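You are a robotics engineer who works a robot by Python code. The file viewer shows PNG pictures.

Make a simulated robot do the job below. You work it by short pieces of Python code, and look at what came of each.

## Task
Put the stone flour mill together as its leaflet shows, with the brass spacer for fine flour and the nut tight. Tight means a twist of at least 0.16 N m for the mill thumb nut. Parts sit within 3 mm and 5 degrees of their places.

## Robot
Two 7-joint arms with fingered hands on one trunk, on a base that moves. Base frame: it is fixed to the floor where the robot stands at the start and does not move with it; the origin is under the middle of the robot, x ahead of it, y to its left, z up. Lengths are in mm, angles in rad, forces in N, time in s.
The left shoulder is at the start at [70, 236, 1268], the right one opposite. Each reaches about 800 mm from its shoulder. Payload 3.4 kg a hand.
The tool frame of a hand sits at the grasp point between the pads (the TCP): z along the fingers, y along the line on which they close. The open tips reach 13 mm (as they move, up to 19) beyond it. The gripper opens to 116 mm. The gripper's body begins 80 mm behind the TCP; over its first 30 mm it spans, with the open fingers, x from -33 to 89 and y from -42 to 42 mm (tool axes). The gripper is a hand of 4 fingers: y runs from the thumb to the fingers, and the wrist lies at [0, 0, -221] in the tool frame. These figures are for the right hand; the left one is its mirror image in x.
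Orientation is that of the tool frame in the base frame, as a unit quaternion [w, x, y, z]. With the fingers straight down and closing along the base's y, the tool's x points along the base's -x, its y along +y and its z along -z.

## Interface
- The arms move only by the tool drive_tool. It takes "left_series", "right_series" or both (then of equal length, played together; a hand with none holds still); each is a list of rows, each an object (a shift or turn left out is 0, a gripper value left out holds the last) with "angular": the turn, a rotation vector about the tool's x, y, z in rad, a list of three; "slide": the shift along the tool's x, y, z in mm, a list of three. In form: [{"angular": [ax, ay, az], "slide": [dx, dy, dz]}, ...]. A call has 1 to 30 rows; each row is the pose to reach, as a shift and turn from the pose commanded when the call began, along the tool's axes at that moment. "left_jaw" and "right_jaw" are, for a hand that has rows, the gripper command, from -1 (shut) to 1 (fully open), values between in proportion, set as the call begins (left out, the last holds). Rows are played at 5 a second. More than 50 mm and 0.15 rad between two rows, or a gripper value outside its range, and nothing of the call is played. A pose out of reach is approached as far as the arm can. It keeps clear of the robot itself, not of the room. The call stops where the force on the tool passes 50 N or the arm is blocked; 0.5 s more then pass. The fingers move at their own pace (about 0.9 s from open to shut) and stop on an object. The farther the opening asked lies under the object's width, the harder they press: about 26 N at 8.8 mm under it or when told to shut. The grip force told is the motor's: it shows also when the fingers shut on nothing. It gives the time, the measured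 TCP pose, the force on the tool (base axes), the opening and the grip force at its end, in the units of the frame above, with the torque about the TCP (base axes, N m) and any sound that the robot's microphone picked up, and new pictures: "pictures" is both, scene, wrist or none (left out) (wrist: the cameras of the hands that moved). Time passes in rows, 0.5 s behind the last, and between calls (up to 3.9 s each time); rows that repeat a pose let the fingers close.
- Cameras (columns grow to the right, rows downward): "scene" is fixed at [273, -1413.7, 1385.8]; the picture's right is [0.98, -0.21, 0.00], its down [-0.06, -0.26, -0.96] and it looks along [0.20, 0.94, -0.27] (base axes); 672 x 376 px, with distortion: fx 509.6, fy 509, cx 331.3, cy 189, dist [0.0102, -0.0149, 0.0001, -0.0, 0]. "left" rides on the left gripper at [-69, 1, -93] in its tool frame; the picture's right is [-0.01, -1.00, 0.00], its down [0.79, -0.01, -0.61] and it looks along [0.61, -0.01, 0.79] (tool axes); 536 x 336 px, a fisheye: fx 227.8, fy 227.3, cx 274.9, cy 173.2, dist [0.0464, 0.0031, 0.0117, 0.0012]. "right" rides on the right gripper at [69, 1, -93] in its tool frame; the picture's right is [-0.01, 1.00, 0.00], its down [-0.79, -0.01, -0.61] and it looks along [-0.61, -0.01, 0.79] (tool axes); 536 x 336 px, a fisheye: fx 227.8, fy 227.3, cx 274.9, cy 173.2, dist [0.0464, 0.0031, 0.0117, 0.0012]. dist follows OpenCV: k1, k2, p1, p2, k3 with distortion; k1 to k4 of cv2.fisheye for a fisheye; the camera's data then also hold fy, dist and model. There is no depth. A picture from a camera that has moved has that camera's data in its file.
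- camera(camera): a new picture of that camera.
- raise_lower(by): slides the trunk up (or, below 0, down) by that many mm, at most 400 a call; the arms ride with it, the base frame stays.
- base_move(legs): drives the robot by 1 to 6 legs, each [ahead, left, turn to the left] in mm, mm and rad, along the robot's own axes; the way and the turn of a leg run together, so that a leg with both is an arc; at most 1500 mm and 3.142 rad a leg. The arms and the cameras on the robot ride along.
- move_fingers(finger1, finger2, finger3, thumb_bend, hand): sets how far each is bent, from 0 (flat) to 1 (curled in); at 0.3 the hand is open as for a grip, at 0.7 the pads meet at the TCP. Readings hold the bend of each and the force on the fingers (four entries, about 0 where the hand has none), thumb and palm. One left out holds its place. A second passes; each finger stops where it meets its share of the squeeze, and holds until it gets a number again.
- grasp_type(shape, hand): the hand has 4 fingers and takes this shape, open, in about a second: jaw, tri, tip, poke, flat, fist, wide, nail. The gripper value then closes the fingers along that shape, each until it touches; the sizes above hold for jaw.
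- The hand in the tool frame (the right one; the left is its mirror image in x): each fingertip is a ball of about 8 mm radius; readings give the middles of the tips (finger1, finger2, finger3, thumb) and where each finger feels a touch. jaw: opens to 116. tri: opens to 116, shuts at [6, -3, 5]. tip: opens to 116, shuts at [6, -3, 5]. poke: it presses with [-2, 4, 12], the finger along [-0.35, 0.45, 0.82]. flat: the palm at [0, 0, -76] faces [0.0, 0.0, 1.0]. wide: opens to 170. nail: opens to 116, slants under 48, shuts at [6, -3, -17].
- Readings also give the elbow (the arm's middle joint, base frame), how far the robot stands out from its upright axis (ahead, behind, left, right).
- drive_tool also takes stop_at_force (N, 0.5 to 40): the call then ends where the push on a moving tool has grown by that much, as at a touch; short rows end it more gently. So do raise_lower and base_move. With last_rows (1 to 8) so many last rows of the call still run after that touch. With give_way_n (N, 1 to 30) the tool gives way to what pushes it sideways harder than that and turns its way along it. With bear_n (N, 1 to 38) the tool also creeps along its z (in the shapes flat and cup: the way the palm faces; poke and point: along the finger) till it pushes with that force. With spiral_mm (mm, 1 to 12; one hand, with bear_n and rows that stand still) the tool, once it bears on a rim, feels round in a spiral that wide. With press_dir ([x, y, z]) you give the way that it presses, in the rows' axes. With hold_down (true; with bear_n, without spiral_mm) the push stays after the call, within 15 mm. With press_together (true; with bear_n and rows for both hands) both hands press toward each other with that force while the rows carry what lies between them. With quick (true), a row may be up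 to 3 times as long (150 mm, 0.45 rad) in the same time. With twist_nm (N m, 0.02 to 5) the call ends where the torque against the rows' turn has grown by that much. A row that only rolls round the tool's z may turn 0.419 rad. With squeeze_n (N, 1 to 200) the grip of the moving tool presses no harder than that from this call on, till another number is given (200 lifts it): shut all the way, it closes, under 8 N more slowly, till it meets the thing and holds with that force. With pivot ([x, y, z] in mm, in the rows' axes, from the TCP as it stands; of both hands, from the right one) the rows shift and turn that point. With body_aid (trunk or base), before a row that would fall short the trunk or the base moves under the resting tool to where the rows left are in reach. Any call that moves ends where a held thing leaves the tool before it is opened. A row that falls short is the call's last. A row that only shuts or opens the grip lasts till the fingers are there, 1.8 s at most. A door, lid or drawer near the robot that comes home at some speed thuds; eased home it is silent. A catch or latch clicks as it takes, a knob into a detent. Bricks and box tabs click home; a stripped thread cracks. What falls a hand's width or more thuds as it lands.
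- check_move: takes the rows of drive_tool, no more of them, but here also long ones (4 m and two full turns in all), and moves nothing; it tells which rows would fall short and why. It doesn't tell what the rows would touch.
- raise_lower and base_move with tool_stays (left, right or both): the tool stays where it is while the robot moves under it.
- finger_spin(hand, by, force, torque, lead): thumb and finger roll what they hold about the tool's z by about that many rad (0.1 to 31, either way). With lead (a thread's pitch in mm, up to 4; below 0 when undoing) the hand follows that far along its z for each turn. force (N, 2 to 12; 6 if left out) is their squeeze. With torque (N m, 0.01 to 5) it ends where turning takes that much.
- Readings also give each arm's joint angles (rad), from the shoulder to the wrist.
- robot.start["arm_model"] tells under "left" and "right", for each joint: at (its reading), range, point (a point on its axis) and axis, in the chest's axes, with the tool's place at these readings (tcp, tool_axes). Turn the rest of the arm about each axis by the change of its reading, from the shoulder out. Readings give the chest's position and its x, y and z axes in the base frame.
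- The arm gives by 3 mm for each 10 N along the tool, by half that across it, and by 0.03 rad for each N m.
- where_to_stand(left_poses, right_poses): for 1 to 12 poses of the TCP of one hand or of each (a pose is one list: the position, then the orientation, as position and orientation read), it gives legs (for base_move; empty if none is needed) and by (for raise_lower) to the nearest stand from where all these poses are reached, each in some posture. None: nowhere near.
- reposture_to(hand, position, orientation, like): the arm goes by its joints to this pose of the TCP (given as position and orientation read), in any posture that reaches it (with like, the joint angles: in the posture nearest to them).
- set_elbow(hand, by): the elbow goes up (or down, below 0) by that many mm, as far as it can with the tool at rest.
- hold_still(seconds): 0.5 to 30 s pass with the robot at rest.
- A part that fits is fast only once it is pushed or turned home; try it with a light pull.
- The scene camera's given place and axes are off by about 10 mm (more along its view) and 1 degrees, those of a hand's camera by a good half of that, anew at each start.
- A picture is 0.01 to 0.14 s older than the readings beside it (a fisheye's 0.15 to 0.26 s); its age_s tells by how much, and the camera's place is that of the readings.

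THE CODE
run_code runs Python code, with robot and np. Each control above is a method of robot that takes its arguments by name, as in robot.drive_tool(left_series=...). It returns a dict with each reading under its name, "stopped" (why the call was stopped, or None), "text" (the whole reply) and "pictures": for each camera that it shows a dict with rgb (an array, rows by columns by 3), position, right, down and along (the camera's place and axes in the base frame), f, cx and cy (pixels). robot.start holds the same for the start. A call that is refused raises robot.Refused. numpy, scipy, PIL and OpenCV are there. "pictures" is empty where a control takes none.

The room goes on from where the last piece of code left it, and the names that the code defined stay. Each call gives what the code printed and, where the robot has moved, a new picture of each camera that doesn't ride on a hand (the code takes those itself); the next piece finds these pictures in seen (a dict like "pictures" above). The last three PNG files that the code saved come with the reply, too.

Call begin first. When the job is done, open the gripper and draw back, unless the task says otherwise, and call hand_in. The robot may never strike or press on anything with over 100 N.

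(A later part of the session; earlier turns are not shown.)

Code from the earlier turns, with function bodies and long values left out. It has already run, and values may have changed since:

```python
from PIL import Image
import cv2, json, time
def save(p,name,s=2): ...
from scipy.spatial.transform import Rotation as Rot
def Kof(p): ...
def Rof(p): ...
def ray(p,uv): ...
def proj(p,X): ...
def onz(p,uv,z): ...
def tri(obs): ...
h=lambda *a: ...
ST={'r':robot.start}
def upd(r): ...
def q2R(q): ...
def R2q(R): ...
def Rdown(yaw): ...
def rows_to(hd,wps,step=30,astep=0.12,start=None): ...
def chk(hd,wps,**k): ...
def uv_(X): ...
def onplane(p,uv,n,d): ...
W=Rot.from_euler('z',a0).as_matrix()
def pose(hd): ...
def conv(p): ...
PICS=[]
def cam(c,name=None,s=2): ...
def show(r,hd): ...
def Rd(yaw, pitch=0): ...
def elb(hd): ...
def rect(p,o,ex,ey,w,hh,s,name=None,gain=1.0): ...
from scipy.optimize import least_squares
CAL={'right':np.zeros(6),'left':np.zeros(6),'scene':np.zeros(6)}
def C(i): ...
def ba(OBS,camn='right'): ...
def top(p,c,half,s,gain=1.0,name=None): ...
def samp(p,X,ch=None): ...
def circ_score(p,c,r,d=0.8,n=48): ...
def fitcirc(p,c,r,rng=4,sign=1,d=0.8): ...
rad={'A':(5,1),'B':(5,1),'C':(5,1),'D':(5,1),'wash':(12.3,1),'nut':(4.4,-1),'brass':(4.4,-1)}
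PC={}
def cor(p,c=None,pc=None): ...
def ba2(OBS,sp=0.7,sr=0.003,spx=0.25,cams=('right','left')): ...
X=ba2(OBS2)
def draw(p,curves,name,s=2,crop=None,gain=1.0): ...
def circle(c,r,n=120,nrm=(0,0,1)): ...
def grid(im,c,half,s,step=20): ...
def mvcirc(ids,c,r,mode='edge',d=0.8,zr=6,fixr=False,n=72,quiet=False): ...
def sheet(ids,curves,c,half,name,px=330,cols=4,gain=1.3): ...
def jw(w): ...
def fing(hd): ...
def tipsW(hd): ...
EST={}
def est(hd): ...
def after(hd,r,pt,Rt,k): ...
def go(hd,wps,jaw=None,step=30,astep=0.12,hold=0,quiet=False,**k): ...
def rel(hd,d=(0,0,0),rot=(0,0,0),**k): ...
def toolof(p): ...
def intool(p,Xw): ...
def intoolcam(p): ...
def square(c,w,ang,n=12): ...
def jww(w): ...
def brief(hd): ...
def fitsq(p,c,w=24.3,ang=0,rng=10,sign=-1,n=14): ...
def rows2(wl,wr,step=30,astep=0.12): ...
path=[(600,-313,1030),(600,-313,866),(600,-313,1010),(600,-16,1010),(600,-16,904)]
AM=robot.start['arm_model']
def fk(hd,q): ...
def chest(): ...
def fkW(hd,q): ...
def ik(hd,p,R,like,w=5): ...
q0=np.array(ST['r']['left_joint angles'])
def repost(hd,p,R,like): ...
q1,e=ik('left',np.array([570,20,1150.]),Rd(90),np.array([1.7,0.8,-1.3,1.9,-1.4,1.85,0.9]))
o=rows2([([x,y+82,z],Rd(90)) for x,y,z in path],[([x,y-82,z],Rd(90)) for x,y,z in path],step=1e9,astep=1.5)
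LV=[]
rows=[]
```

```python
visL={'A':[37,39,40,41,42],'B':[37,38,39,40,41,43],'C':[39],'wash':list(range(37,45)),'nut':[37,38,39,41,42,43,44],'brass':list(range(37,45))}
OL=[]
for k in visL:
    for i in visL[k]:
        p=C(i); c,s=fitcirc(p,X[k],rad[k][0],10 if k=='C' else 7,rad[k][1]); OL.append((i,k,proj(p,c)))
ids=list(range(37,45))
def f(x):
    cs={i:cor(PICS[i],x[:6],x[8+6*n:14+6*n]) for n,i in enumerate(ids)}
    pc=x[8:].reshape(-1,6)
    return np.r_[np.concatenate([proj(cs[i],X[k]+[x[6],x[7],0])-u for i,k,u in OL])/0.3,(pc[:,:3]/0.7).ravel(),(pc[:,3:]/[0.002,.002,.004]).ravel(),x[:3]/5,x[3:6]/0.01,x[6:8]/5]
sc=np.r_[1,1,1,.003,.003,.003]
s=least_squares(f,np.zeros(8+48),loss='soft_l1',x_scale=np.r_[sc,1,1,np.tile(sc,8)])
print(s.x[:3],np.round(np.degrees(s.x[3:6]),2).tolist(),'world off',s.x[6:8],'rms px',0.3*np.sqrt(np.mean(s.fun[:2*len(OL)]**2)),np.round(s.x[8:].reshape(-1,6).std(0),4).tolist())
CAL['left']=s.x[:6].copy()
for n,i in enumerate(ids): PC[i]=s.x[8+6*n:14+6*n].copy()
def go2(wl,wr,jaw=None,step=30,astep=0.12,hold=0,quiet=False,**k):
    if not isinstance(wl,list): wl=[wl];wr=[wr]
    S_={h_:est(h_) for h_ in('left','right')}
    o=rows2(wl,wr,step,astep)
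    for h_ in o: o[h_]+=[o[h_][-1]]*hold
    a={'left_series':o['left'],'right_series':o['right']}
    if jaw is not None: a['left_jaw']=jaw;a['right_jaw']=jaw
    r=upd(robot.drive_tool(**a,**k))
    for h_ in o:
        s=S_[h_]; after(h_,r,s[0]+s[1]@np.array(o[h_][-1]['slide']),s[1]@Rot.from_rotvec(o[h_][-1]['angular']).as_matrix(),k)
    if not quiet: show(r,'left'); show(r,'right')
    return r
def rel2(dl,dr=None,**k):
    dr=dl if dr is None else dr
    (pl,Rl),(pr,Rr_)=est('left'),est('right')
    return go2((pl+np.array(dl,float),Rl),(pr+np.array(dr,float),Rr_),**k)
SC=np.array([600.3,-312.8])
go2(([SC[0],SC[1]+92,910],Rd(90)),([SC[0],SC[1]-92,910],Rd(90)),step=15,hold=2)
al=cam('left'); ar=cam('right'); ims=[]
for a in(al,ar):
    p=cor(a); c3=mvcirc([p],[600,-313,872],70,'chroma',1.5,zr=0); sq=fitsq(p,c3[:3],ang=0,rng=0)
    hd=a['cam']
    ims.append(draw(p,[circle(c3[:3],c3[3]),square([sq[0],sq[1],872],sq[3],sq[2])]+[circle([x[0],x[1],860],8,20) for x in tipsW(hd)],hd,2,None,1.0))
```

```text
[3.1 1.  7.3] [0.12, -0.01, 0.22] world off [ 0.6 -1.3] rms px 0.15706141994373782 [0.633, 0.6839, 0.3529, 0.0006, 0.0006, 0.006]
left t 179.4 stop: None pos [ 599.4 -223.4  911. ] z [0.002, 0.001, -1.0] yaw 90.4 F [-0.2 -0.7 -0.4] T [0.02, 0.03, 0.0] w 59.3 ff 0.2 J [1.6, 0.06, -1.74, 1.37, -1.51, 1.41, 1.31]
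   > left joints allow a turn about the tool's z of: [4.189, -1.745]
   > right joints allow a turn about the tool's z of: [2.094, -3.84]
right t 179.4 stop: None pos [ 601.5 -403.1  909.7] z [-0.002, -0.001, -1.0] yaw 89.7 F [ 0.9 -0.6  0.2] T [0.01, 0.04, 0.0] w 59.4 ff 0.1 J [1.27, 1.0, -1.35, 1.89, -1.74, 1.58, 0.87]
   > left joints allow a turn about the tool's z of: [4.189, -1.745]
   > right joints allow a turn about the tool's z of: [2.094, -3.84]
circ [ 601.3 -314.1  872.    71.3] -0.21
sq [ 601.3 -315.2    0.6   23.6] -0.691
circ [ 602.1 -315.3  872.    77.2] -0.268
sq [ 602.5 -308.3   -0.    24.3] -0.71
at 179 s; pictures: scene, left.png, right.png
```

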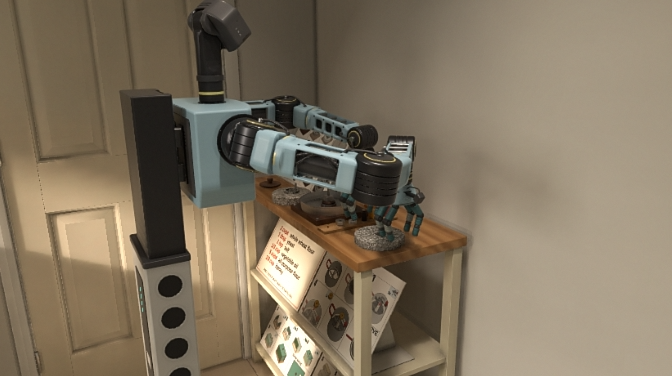

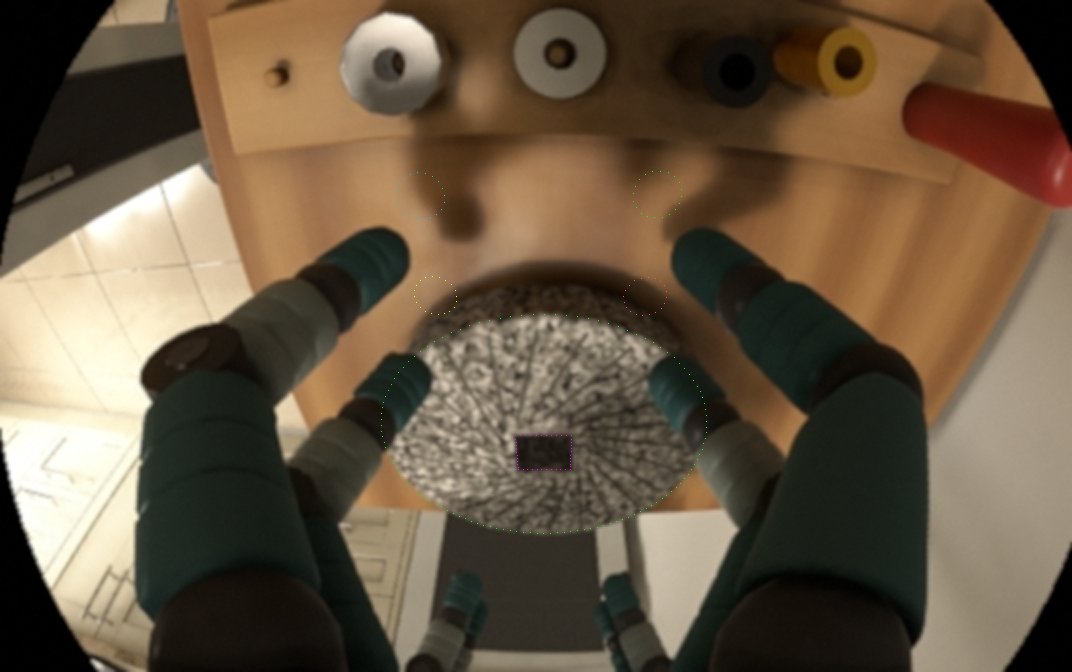

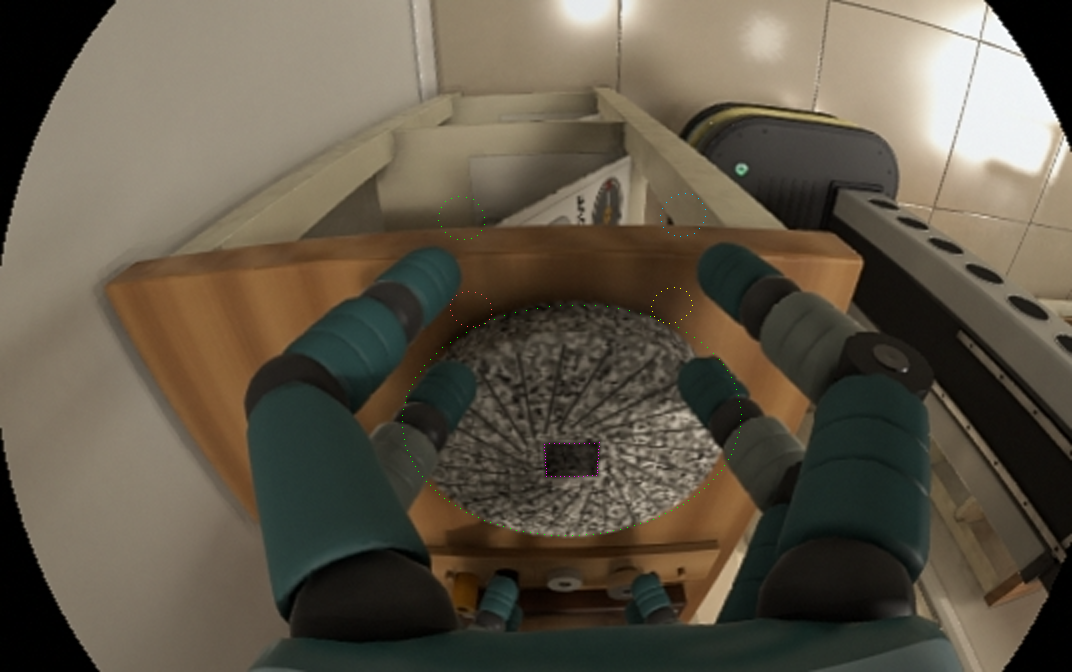

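```python
SC=np.array([601.8,-312])
go2(([SC[0],SC[1]+93,895],Rd(90)),([SC[0],SC[1]-93,895],Rd(90)),step=15,quiet=True)
go2(([SC[0],SC[1]+93,868],Rd(90)),([SC[0],SC[1]-93,868],Rd(90)),step=6,stop_at_force=5)
r=rel2((0,-6,0),(0,6,0),step=2,hold=2); brief('left'); brief('right')
r=rel2((0,0,0),hold=9,bear_n=10,press_together=True,pivot=[-86,0,5]); brief('left'); brief('right')
```

```text
left t 182.0 stop: None pos [ 602.5 -218.8  867.1] z [0.0, 0.0, -1.0] yaw 89.8 F [0.1 0.4 0.1] T [0.03, -0.01, -0.01] w 59.3 ff 0.1 J [1.53, 0.05, -1.79, 1.34, -1.56, 1.34, 1.29]
   > left joints allow a turn about the tool's z of: [4.189, -1.745]
   > right joints allow a turn about the tool's z of: [2.094, -3.84]
right t 182.0 stop: None pos [ 603.6 -405.5  868.9] z [-0.002, -0.001, -1.0] yaw 90.2 F [-0.3 -0.5  0. ] T [-0.02, 0.01, 0.01] w 59.4 ff 0.0 J [1.2, 0.99, -1.39, 1.85, -1.8, 1.5, 0.84]
   > left joints allow a turn about the tool's z of: [4.189, -1.745]
   > right joints allow a turn about the tool's z of: [2.094, -3.84]
left t 183.1 stop: None pos [ 602.3 -222.9  869.2] z [0.0, 0.0, -1.0] yaw 89.8 F [ 0.6  0.5 -0.7] T [0.0, 0.01, 0.02] w 59.3 ff 0.1 J [1.53, 0.03, -1.79, 1.32, -1.56, 1.35, 1.28]
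   > left joints allow a turn about the tool's z of: [4.189, -1.745]
   > right joints allow a turn about the tool's z of: [2.094, -3.84]
right t 183.1 stop: None pos [ 601.9 -399.3  867.6] z [-0.002, -0.001, -1.0] yaw 90.2 F [-1.2 -0.2 -0.4] T [-0.01, -0.03, -0.01] w 59.4 ff 0.1 J [1.2, 0.98, -1.39, 1.85, -1.8, 1.5, 0.86]
   > left joints allow a turn about the tool's z of: [4.189, -1.745]
   > right joints allow a turn about the tool's z of: [2.094, -3.84]
t 183.1 z 869.2 F [ 0.6  0.5 -0.7] T [0.0, 0.01, 0.02] w 59.3 ff [0.1, 0.0, 0.1, 0.0, 0.1, 0.0] tips [[38.0, 4.3], [37.8, 4.6], [-38.3, 4.1], [-38.1, 4.4]] touch [] None
t 183.1 z 867.6 F [-1.2 -0.2 -0.4] T [-0.01, -0.03, -0.01] w 59.4 ff [0.0, 0.2, 0.0, 0.0, 0.0, 0.1] tips [[38.0, 4.8], [38.1, 3.6], [-38.7, 4.3], [-37.7, 5.4]] touch [] None
left t 185.8 stop: None pos [ 603.4 -228.4  868.9] z [-0.004, 0.005, -1.0] yaw 89.5 F [0.5 8.7 0.1] T [0.08, 0.08, -0.15] w 59.9 ff 0.1 J [1.52, 0.01, -1.79, 1.29, -1.56, 1.35, 1.28]
   > left joints allow a turn about the tool's z of: [4.189, -1.745]
   > right joints allow a turn about the tool's z of: [2.094, -3.84]
right t 185.8 stop: None pos [ 604.3 -394.7  867. ] z [0.001, -0.002, -1.0] yaw 90.0 F [ -0.6 -10.3   0.5] T [-0.03, 0.03, 0.05] w 60.0 ff 0.0 J [1.2, 0.96, -1.39, 1.85, -1.81, 1.51, 0.88]
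   > left joints allow a turn about the tool's z of: [4.189, -1.745]
   > right joints allow a turn about the tool's z of: [2.094, -3.84]
t 185.8 z 868.9 F [0.5 8.7 0.1] T [0.08, 0.08, -0.15] w 59.9 ff [0.0, 6.2, 2.4, 0.0, 0.0, 0.0] tips [[38.0, 4.3], [39.3, 4.9], [-39.3, 4.4], [-38.1, 4.4]] touch [None, [36.0, 5.6], [-34.6, 3.6], None] None
t 185.8 z 867.0 F [ -0.6 -10.3   0.5] T [-0.03, 0.03, 0.05] w 60.0 ff [0.0, 5.9, 5.1, 0.0, 0.1, 0.1] tips [[38.0, 4.8], [39.0, 4.5], [-38.2, 4.7], [-37.7, 5.4]] touch [None, [36.4, 5.4], [-35.9, 4.8], None] None
at 186 s; pictures: scene
```

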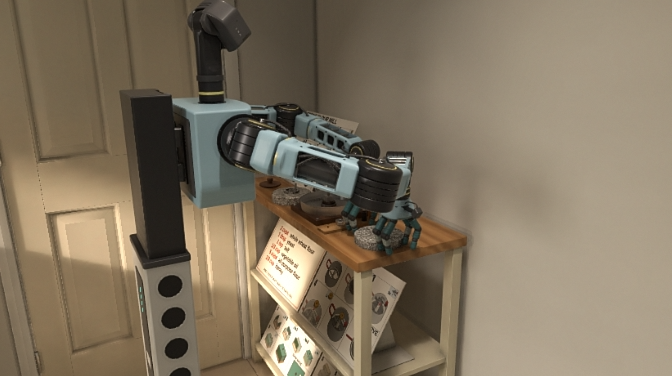

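```python
PT=dict(bear_n=28,press_together=True,pivot=[-83,0,5])
def b2():
    for hd in('left','right'):
        r=ST['r']; p,R=pose(hd); f=lambda L:[None if x is None else np.round(x,1).tolist() for x in L]
        print(hd[0],'t',r['t'],p,'z',np.round(R[:2,2],3).tolist(),'yaw',round(float(np.degrees(np.arctan2(-R[0,1],R[1,1]))),1),'F',W.T@np.array(r[hd+'_ft_force']),'T',np.round(W.T@np.array(r[hd+'_torque']),2).tolist(),'ff',r[hd+'_finger forces'][1:3],'touch',f(r.get(hd+'_touch',[]))[1:3],r['stopped'])
r=rel2((0,0,0),hold=9,quiet=True,**PT); b2()
r=rel2((0,0,12),step=2,hold=5,quiet=True,**PT); b2()
r=upd(robot.hold_still(seconds=2)); b2()
al=cam('left','left'); ar=cam('right','right')
```

```text
l t 188.4 [ 602.6 -229.1  869.4] z [-0.001, 0.014] yaw 89.3 F [-1.  27.6  3.8] T [0.09, 0.08, -0.39] ff [18.7, 8.8] touch [[22.6, 37.8, 5.2], [22.7, -36.1, 5.3]] None
r t 188.4 [ 601.8 -393.9  869.1] z [-0.002, -0.011] yaw 90.0 F [  0.2 -29.7   1.4] T [-0.13, 0.02, 0.17] ff [17.4, 12.8] touch [[-23.0, 35.7, 4.4], [-23.7, -36.0, 4.3]] None
l t 191.3 [ 604.5 -229.1  878.8] z [-0.003, 0.02] yaw 89.4 F [-0.9 28.8 -4.2] T [0.23, 0.0, -0.36] ff [20.2, 11.0] touch [[22.2, 36.7, 4.9], [23.4, -36.3, 3.7]] None
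r t 191.3 [ 604.8 -393.4  877.5] z [0.001, -0.014] yaw 90.1 F [  1.3 -28.2  -4. ] T [-0.28, -0.07, 0.17] ff [18.8, 15.3] touch [[-22.5, 35.8, 5.7], [-22.9, -36.5, 4.3]] None
l t 193.3 [ 604.  -229.1  877.5] z [-0.001, 0.019] yaw 89.4 F [-1.2 28.4 -4.4] T [0.25, -0.04, -0.32] ff [19.7, 11.9] touch [[23.9, 36.9, 4.8], [23.2, -35.6, 5.5]] None
r t 193.3 [ 604.7 -393.2  877.5] z [-0.004, -0.015] yaw 89.9 F [  1.3 -27.7  -4.8] T [-0.23, 0.02, 0.14] ff [19.3, 15.8] touch [[-21.9, 36.1, 4.3], [-23.1, -36.2, 5.0]] None
pic 47 left [ 604.8 -161.5  972.3]
pic 48 right [ 603.  -461.   971.7]
at 193 s; pictures: scene, left.png, right.png
```

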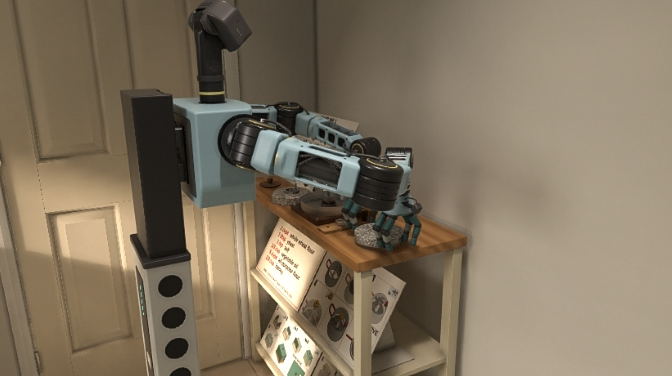

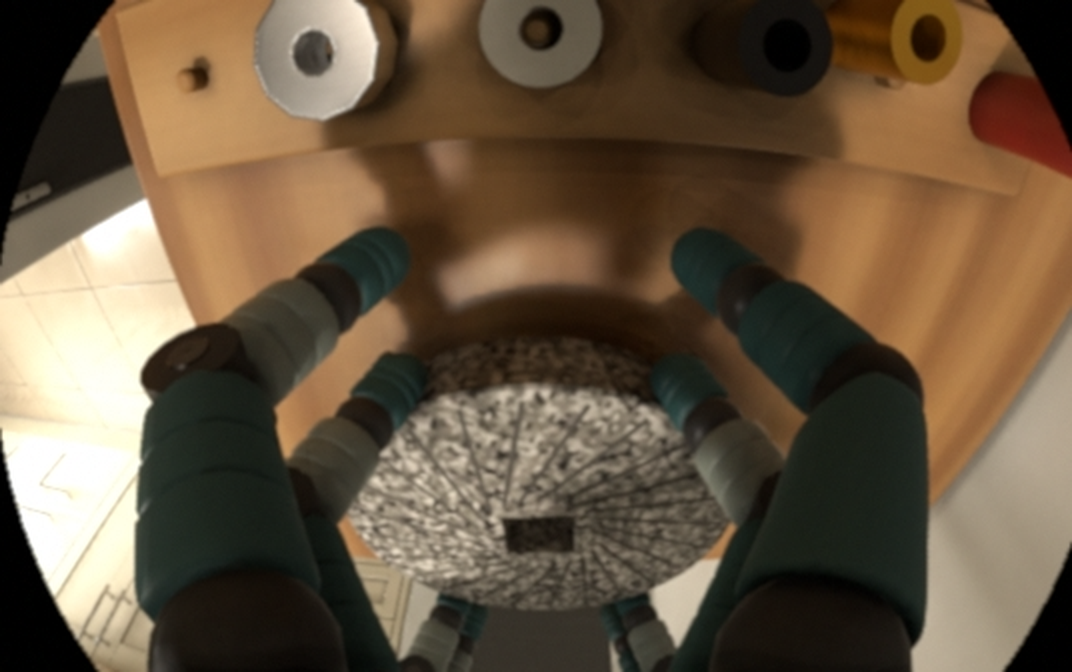

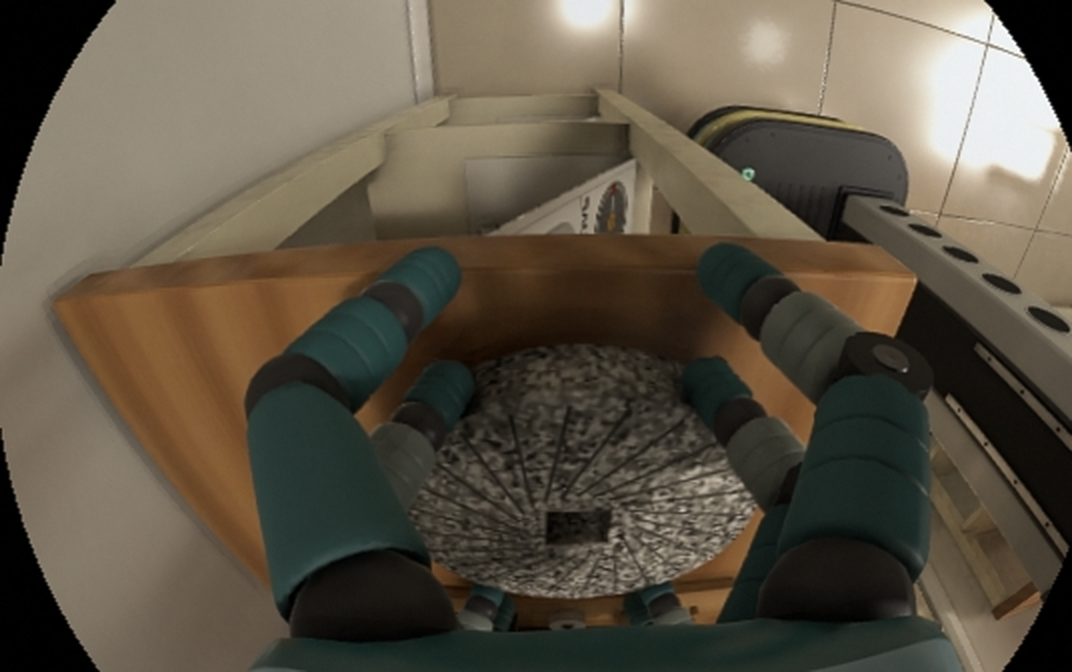

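```python
def ok():
    r=ST['r']; return (not r['stopped']) and min(r['left_finger forces'][1:3]+r['right_finger forces'][1:3])>5
r=rel2((0,0,70),step=6,hold=2,quiet=True,**PT); b2()
if ok(): r=rel2((0,0,65),step=6,hold=2,quiet=True,**PT); b2()
if ok(): r=rel2((0,40,0),step=5,hold=2,quiet=True,**PT); b2()
al=cam('left','left'); ar=cam('right','right')
```

```text
l t 196.4 [ 604.6 -229.6  949. ] z [-0.003, 0.02] yaw 89.7 F [-0.6 27.6 -4.1] T [0.24, -0.0, -0.2] ff [19.2, 13.9] touch [[22.6, 36.4, 5.1], [23.4, -35.4, 4.9]] None
r t 196.4 [ 604.  -394.5  948.9] z [-0.001, -0.016] yaw 89.9 F [  1.5 -27.9  -4.3] T [-0.25, -0.01, 0.1] ff [19.9, 15.9] touch [[-22.1, 34.6, 5.0], [-23.1, -35.9, 4.9]] None
l t 199.3 [ 603.9 -228.1 1012.7] z [-0.001, 0.019] yaw 89.7 F [-1.1 28.1 -5.7] T [0.21, -0.0, -0.33] ff [19.9, 14.1] touch [[22.9, 36.2, 3.6], [23.2, -34.9, 3.5]] None
r t 199.3 [ 602.4 -393.5 1013.1] z [-0.005, -0.014] yaw 89.8 F [  1.2 -27.6  -4.1] T [-0.24, -0.03, 0.07] ff [19.1, 17.1] touch [[-22.3, 35.0, 5.2], [-23.0, -36.0, 4.6]] None
l t 201.5 [ 603.  -189.2 1012.1] z [-0.002, 0.016] yaw 89.7 F [-1.2 27.  -5.1] T [0.25, 0.02, -0.25] ff [19.4, 14.3] touch [[23.2, 35.6, 4.6], [23.1, -34.4, 4.8]] None
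r t 201.5 [ 603.8 -353.6 1014.5] z [-0.002, -0.014] yaw 89.7 F [  0.9 -27.8  -3.9] T [-0.23, -0.04, 0.02] ff [18.1, 16.9] touch [[-23.1, 35.7, 4.5], [-22.0, -35.8, 5.5]] None
pic 49 left [ 603.4 -121.6 1108.2]
pic 50 right [ 601.5 -422.6 1108.1]
at 202 s; pictures: scene, left.png, right.png
```

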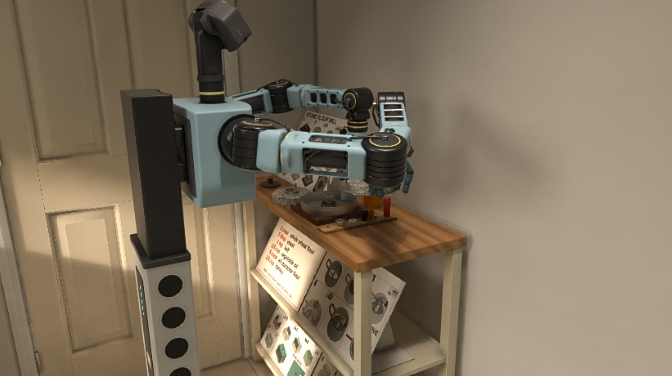

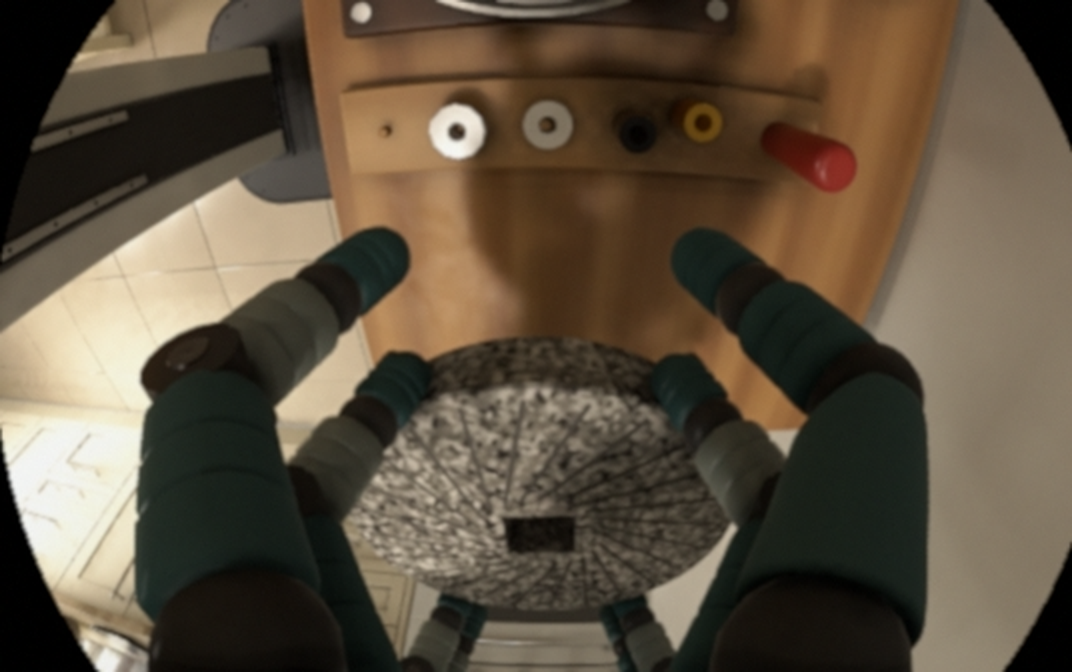

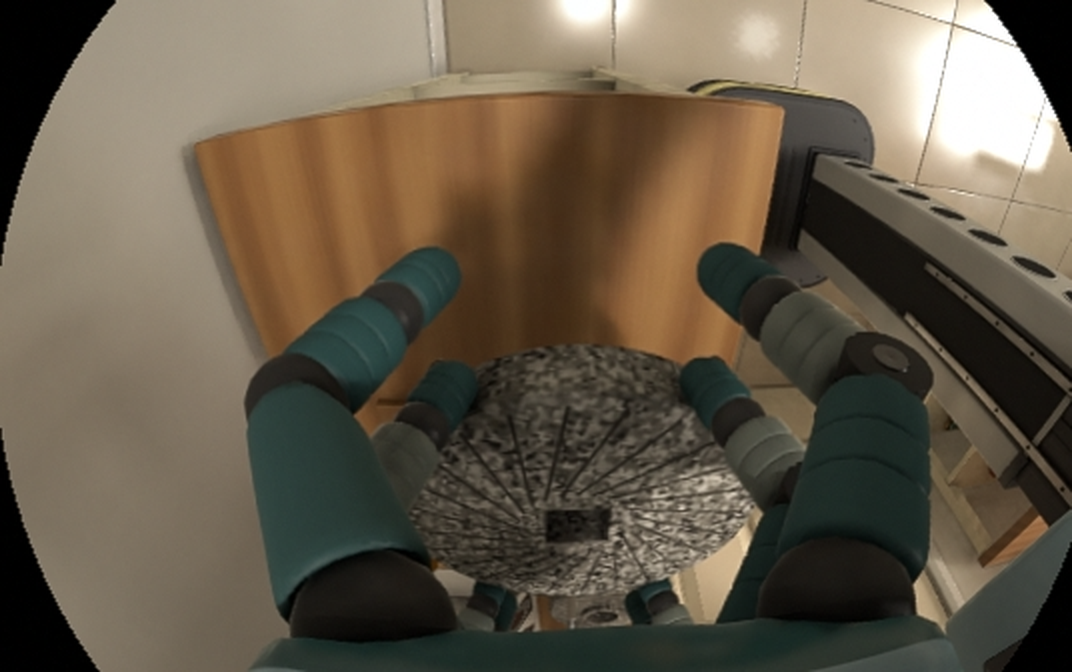

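```python
def mid(): return (pose('left')[0]+pose('right')[0])/2
r=rel2((-1,127,0),step=6,hold=2,quiet=True,**PT); b2()
if ok(): r=rel2((-1.5,127,0),step=6,hold=2,quiet=True,**PT); b2()
print(mid())
if ok():
    m=mid(); r=rel2((600.5-m[0],-17-m[1],-50),step=3,hold=2,quiet=True,**PT); b2()
al=cam('left','left'); ar=cam('right','right'); print(mid())
```

```text
l t 207.0 [ 601.8  -60.8 1009.8] z [-0.005, 0.016] yaw 90.0 F [ 0.  27.2 -4.8] T [0.21, 0.07, -0.05] ff [16.7, 16.1] touch [[22.5, 35.7, 2.4], [23.5, -34.9, 4.4]] None
r t 207.0 [ 602.3 -225.5 1015.5] z [-0.001, -0.016] yaw 90.0 F [ -0.5 -27.3  -4.1] T [-0.23, -0.1, 0.14] ff [17.9, 14.3] touch [[-22.8, 35.2, 5.4], [-22.2, -36.0, 5.0]] None
l t 212.0 [ 599.4   69.2 1008. ] z [-0.001, 0.012] yaw 90.0 F [ 0.2 26.4 -6.7] T [0.21, -0.03, -0.07] ff [16.3, 15.6] touch [[22.9, 35.8, 1.8], [23.0, -34.6, 4.7]] None
r t 212.0 [ 600.1  -97.7 1018.9] z [-0.003, -0.017] yaw 90.0 F [ -0.5 -27.   -2.2] T [-0.24, 0.04, 0.07] ff [16.6, 13.2] touch [[-23.1, 35.1, 4.7], [-23.7, -36.2, 5.0]] None
[ 599.7  -14.3 1013.5]
l t 216.0 [600.5  65.5 956.1] z [-0.004, 0.015] yaw 90.2 F [ 0.8 27.6 -6.2] T [0.16, -0.02, 0.02] ff [15.7, 16.2] touch [[23.3, 36.9, 0.9], [23.6, -36.4, 3.2]] None
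r t 216.0 [600.8 -99.8 968.9] z [-0.001, -0.018] yaw 90.2 F [ -1.7 -28.   -2.9] T [-0.18, 0.01, 0.2] ff [17.4, 12.5] touch [[-23.3, 34.1, 4.8], [-23.3, -35.3, 4.7]] None
pic 51 left [ 599.8  131.9 1052.4]
pic 52 right [ 600.6 -167.4 1063.4]
[600.6 -17.2 962.5]
at 216 s; pictures: scene, left.png, right.png
```

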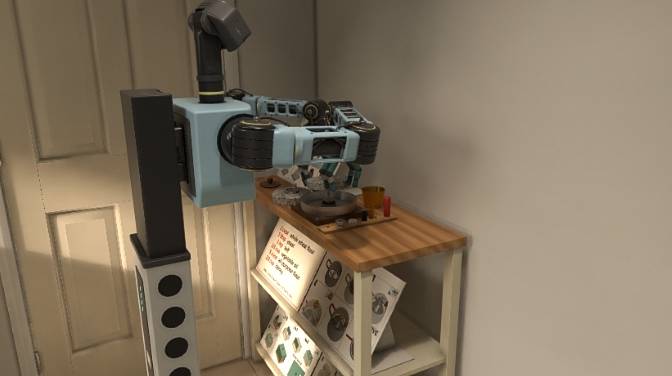

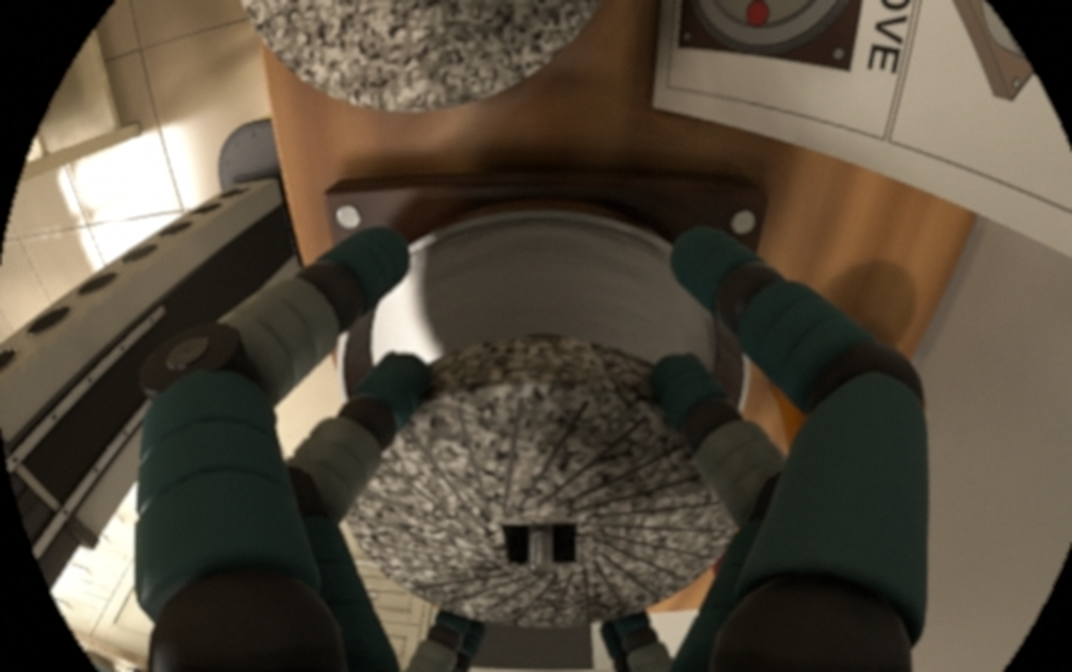

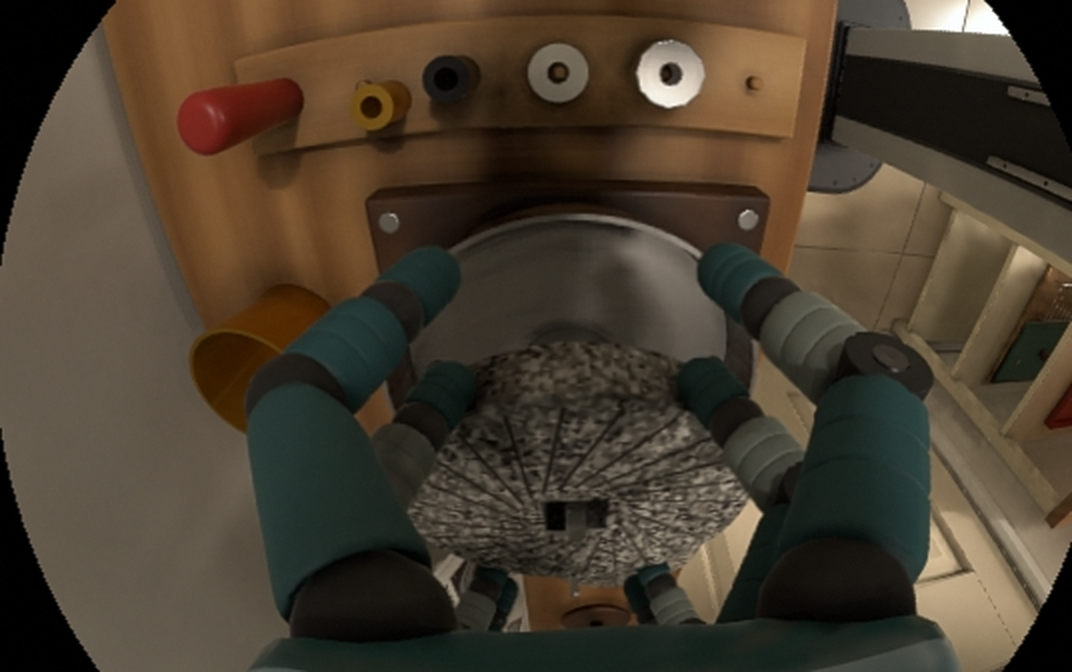

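```python
def carry(dl,dr=None,n=None,hold=3,step=2,yaw=0,**k):
    dr=dl if dr is None else dr; R=Rd(90)
    n=n or int(max(1,np.ceil(max(np.linalg.norm(dl),np.linalg.norm(dr))/step)))
    mk=lambda d:[{'slide':[float(x) for x in R.T@np.array(d,float)*min(i,n)/n],'angular':[0,0,float(-np.radians(yaw)*min(i,n)/n)]} for i in range(1,n+hold+1)]
    kk=dict(PT); kk.update(k); kk={a:b for a,b in kk.items() if b is not None}
    r=upd(robot.drive_tool(left_series=mk(dl),right_series=mk(dr),**kk)); EST.clear(); b2(); print('mid',mid()); return r
r=carry((0,0,6.4-10),(0,0,-6.4-10),step=1.5)
al=cam('left'); ar=cam('right')
def stonefit(al,ar,z):
    ps=[cor(al),cor(ar)]; m=mid()
    A_=[fitsq(p,[m[0],m[1],z],ang=0,rng=0) for p in ps]
    return A_
z=mid()[2]+6
ims=[]
for a in(al,ar):
    p=cor(a); im=top(p,[600.5,-17,z],30,11,1.6); ims.append(grid(im,[600.5,-17],30,11,10))
Image.fromarray(np.hstack(ims)).save('t1.png')
```

```text
l t 219.2 [601.   65.4 953.6] z [-0.002, 0.016] yaw 90.2 F [ 0.8 28.4 -5. ] T [0.26, -0.04, -0.04] ff [15.9, 15.1] touch [[23.2, 36.3, 5.5], [22.5, -34.5, 5.0]] None
r t 219.2 [601.  -99.9 951.1] z [0.0, -0.017] yaw 90.1 F [  0.  -28.   -5.6] T [-0.23, 0.05, 0.09] ff [17.0, 13.6] touch [[-22.3, 34.4, 3.5], [-23.6, -36.2, 2.6]] None
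mid [601.  -17.2 952.4]
at 219 s; pictures: scene, t1.png
```

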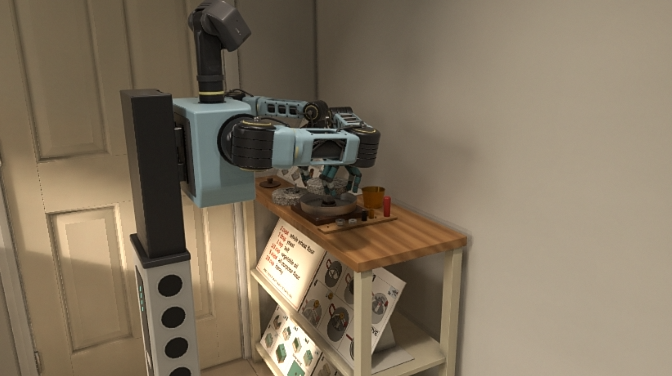

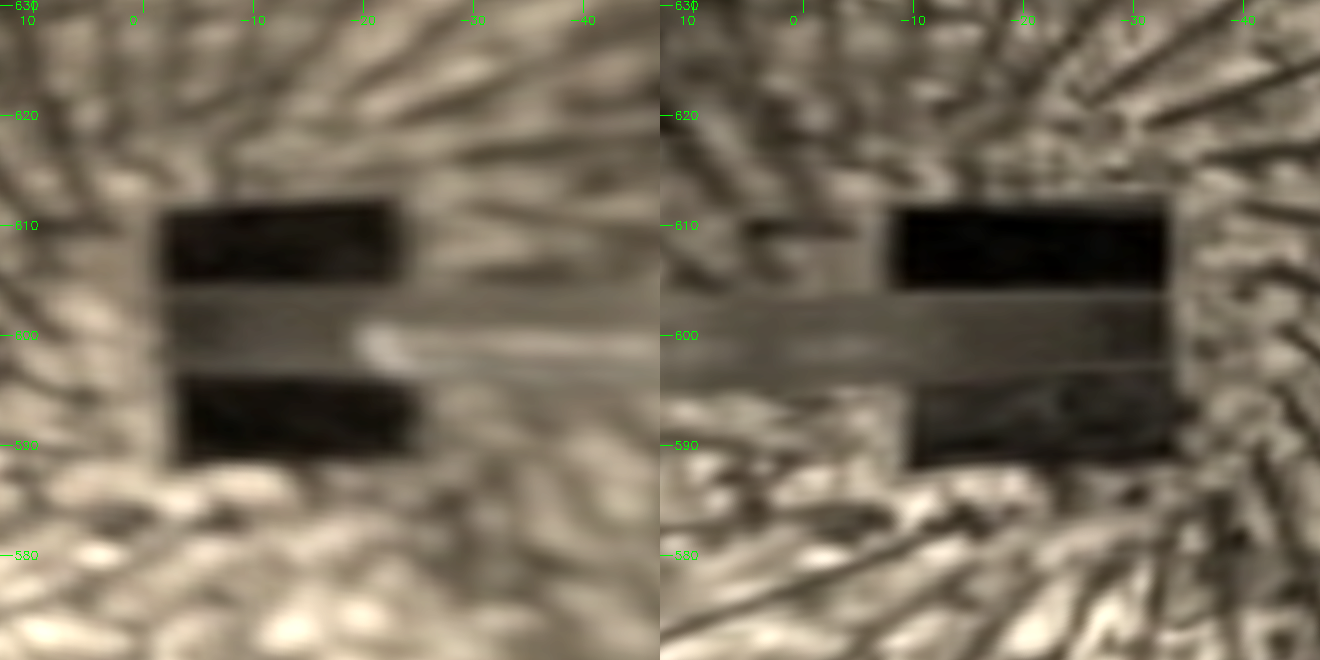

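```python
def Fz(): return ST['r']['left_ft_force'][2]+ST['r']['right_ft_force'][2]
r=carry((0,0,-0.7-15),(0,0,0.7-15),step=1.5,yaw=-2)
al=cam('left'); ar=cam('right')
z=mid()[2]+3.5
ims=[]
for a in(al,ar):
    p=cor(a); im=top(p,[600.5,-17,z],30,11,1.6); ims.append(grid(im,[600.5,-17],30,11,10))
ims2=[]
for a in(al,ar):
    p=cor(a); im=top(p,[600.5,-17,973.5],30,11,1.6); ims2.append(grid(im,[600.5,-17],30,11,10))
Image.fromarray(np.vstack([np.hstack(ims),np.hstack(ims2)])).save('t1.png')
```

```text
l t 222.3 [603.1  65.9 937.4] z [-0.004, 0.009] yaw 88.3 F [ 1.1 26.4 -4.3] T [0.23, -0.02, -0.02] ff [15.6, 14.7] touch [[23.0, 36.3, 5.5], [22.7, -34.6, 5.6]] None
r t 222.3 [ 598.2 -100.2  935.5] z [-0.003, -0.02] yaw 88.4 F [ -1.9 -28.6  -5.7] T [-0.24, 0.05, 0.18] ff [16.7, 12.7] touch [[-23.0, 34.7, 5.0], [-23.5, -36.1, 3.1]] None
mid [600.7 -17.1 936.5]
at 222 s; pictures: scene, t1.png
```

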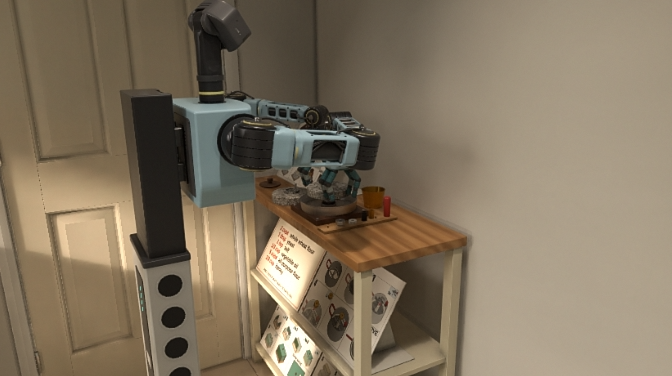

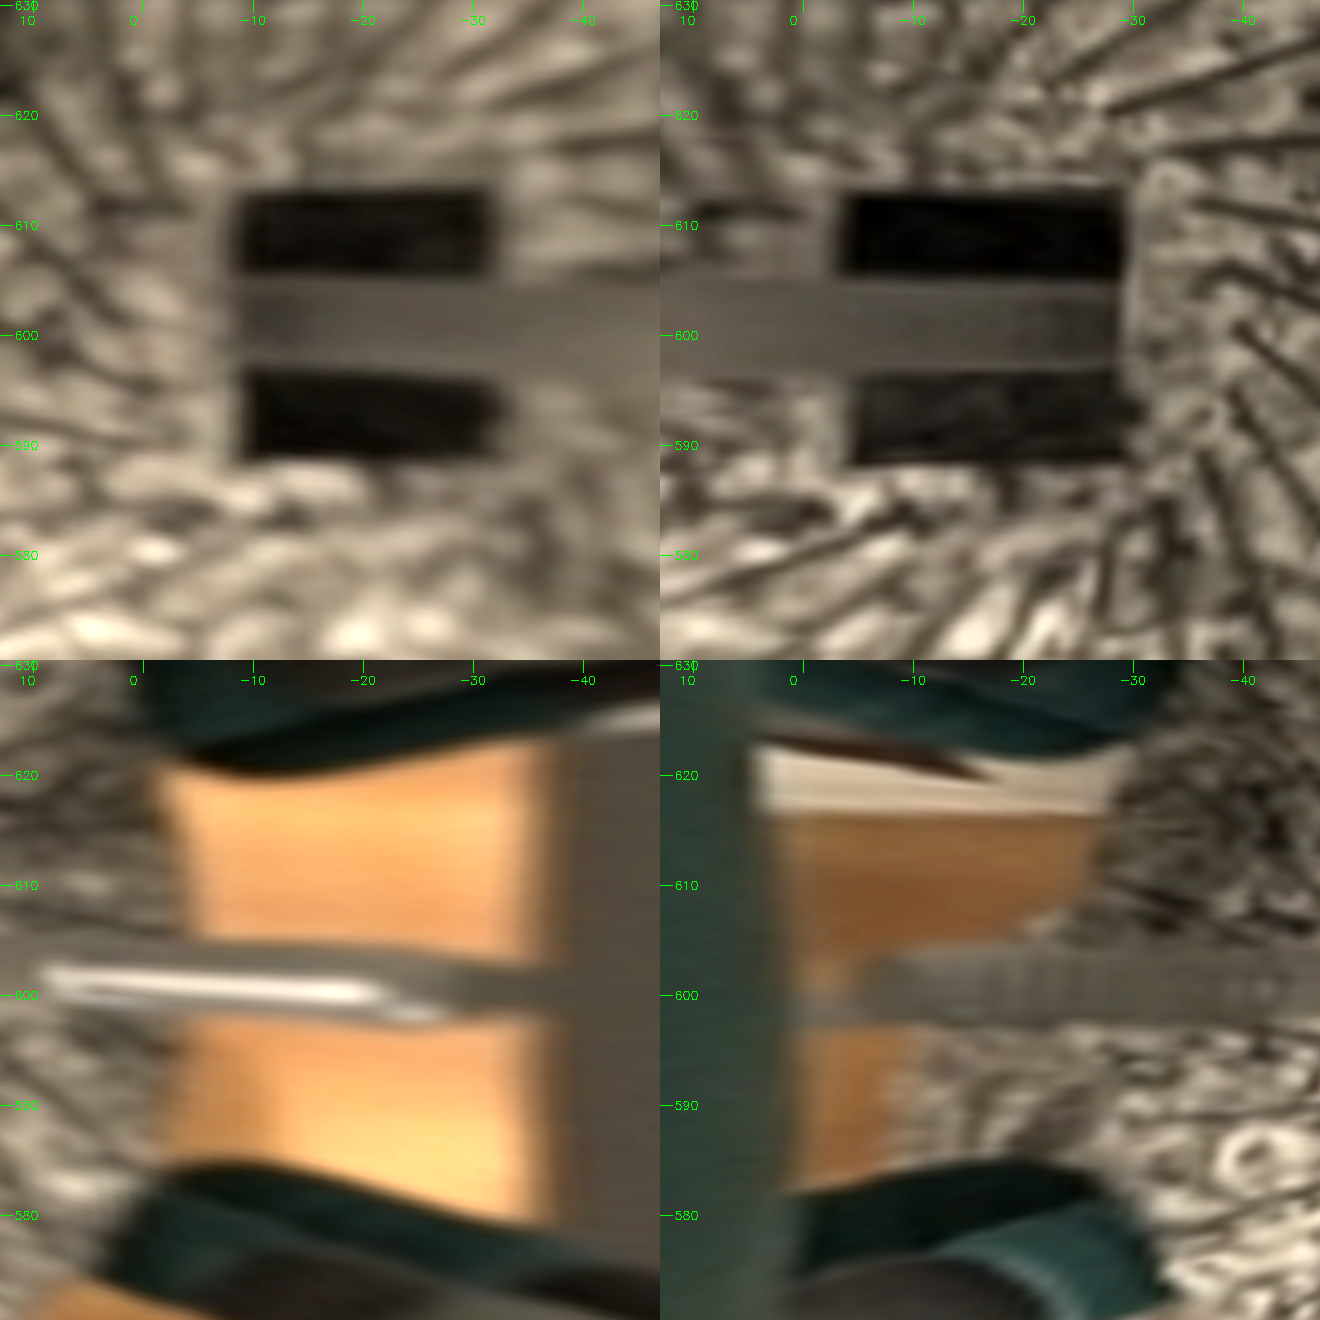

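```python
r=carry((0,0.5,-0.7-4),(0,0.5,0.7-4),step=1.5)
for k in range(8):
    r=carry((0,0,-4),step=1,hold=2)
    if Fz()>-3 or r['stopped']: break
al=cam('left','left'); ar=cam('right','right')
```

```text
l t 224.1 [603.6  66.4 933.6] z [-0.007, 0.01] yaw 88.3 F [ 1.7 27.8 -3.9] T [0.24, -0.02, -0.01] ff [15.4, 15.3] touch [[23.9, 35.9, 5.1], [23.2, -35.8, 4.9]] None
r t 224.1 [598.9 -98.9 933.4] z [-0.0, -0.02] yaw 88.4 F [ -1.4 -27.9  -4. ] T [-0.24, 0.01, 0.27] ff [17.6, 12.2] touch [[-22.7, 36.3, 4.1], [-22.8, -36.2, 4.1]] None
mid [601.3 -16.3 933.5]
l t 225.9 [603.7  65.5 930.7] z [-0.004, 0.012] yaw 88.3 F [ 0.4 28.2 -3.8] T [0.23, -0.01, -0.04] ff [15.7, 14.6] touch [[22.9, 35.2, 5.8], [23.5, -35.5, 4.9]] None
r t 225.9 [597.5 -99.3 929. ] z [-0.0, -0.02] yaw 88.3 F [ -1.5 -27.8  -4.9] T [-0.26, 0.02, 0.18] ff [16.5, 12.9] touch [[-22.8, 34.6, 4.8], [-22.7, -35.6, 4.0]] None
mid [600.6 -16.9 929.9]
l t 227.4 [603.6  65.5 924.9] z [-0.004, 0.012] yaw 88.3 F [ 2.4 25.4 -4.6] T [0.21, 0.03, 0.0] ff [14.8, 15.1] touch [[23.0, 36.0, 5.4], [23.0, -35.5, 3.9]] None
r t 227.4 [ 598.9 -100.3  923.7] z [-0.002, -0.021] yaw 88.3 F [ -2.5 -28.1  -4.9] T [-0.27, -0.05, 0.22] ff [17.7, 12.9] touch [[-23.4, 34.6, 5.0], [-23.1, -36.3, 4.8]] None
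mid [601.3 -17.4 924.3]
l t 228.7 [603.1  65.6 921.2] z [-0.007, 0.01] yaw 88.4 F [ 2.3 27.3 -4.2] T [0.23, 0.02, -0.02] ff [15.4, 14.8] touch [[23.1, 35.8, 4.8], [23.2, -35.8, 4.4]] None
r t 228.7 [ 598.9 -100.3  920.9] z [-0.003, -0.02] yaw 88.1 F [ -2.2 -29.   -3.7] T [-0.24, -0.02, 0.18] ff [17.5, 13.7] touch [[-22.5, 34.7, 4.3], [-23.4, -36.3, 5.3]] None
mid [601.  -17.3 921. ]
l t 230.5 [602.3  64.6 917.2] z [-0.007, 0.01] yaw 88.5 F [ 2.7 27.2 -4.8] T [0.24, -0.01, 0.05] ff [14.7, 16.0] touch [[23.6, 37.1, 4.8], [22.5, -35.2, 4.7]] None
r t 230.5 [597.3 -99.4 916.6] z [-0.003, -0.02] yaw 88.3 F [ -2.3 -28.7  -4.3] T [-0.2, 0.01, 0.19] ff [18.2, 13.2] touch [[-22.5, 35.2, 5.3], [-22.9, -35.5, 5.2]] None
mid [599.8 -17.4 916.9]
l t 232.1 [603.2  64.  914.9] z [-0.007, 0.01] yaw 88.4 F [ 3.2 27.  -4. ] T [0.23, -0.04, 0.05] ff [15.2, 16.0] touch [[22.3, 36.1, 4.7], [23.3, -35.7, 4.3]] None
r t 232.1 [598.8 -99.6 912.5] z [-0.003, -0.02] yaw 88.1 F [ -1.7 -28.8  -4. ] T [-0.22, 0.05, 0.11] ff [18.1, 14.5] touch [[-22.8, 36.3, 4.7], [-22.9, -35.7, 5.1]] None
mid [601.  -17.8 913.7]
l t 233.5 [603.5  65.9 912.1] z [-0.004, 0.002] yaw 88.3 F [ 1.3 27.8  2.4] T [0.05, -0.01, 0.02] ff [15.3, 16.1] touch [[22.4, 35.7, 4.2], [23.1, -35.0, 4.0]] None
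r t 233.5 [597.8 -99.5 912.9] z [0.0, -0.014] yaw 88.3 F [ -2.7 -29.2   3.6] T [-0.08, -0.01, 0.13] ff [18.1, 14.3] touch [[-23.0, 34.3, 4.2], [-22.5, -35.2, 3.3]] None
mid [600.7 -16.8 912.5]
pic 57 left [ 604.7  132.7 1006.2]
pic 58 right [ 594.7 -167.8 1006.5]
at 234 s; pictures: scene, left.png, right.png
```

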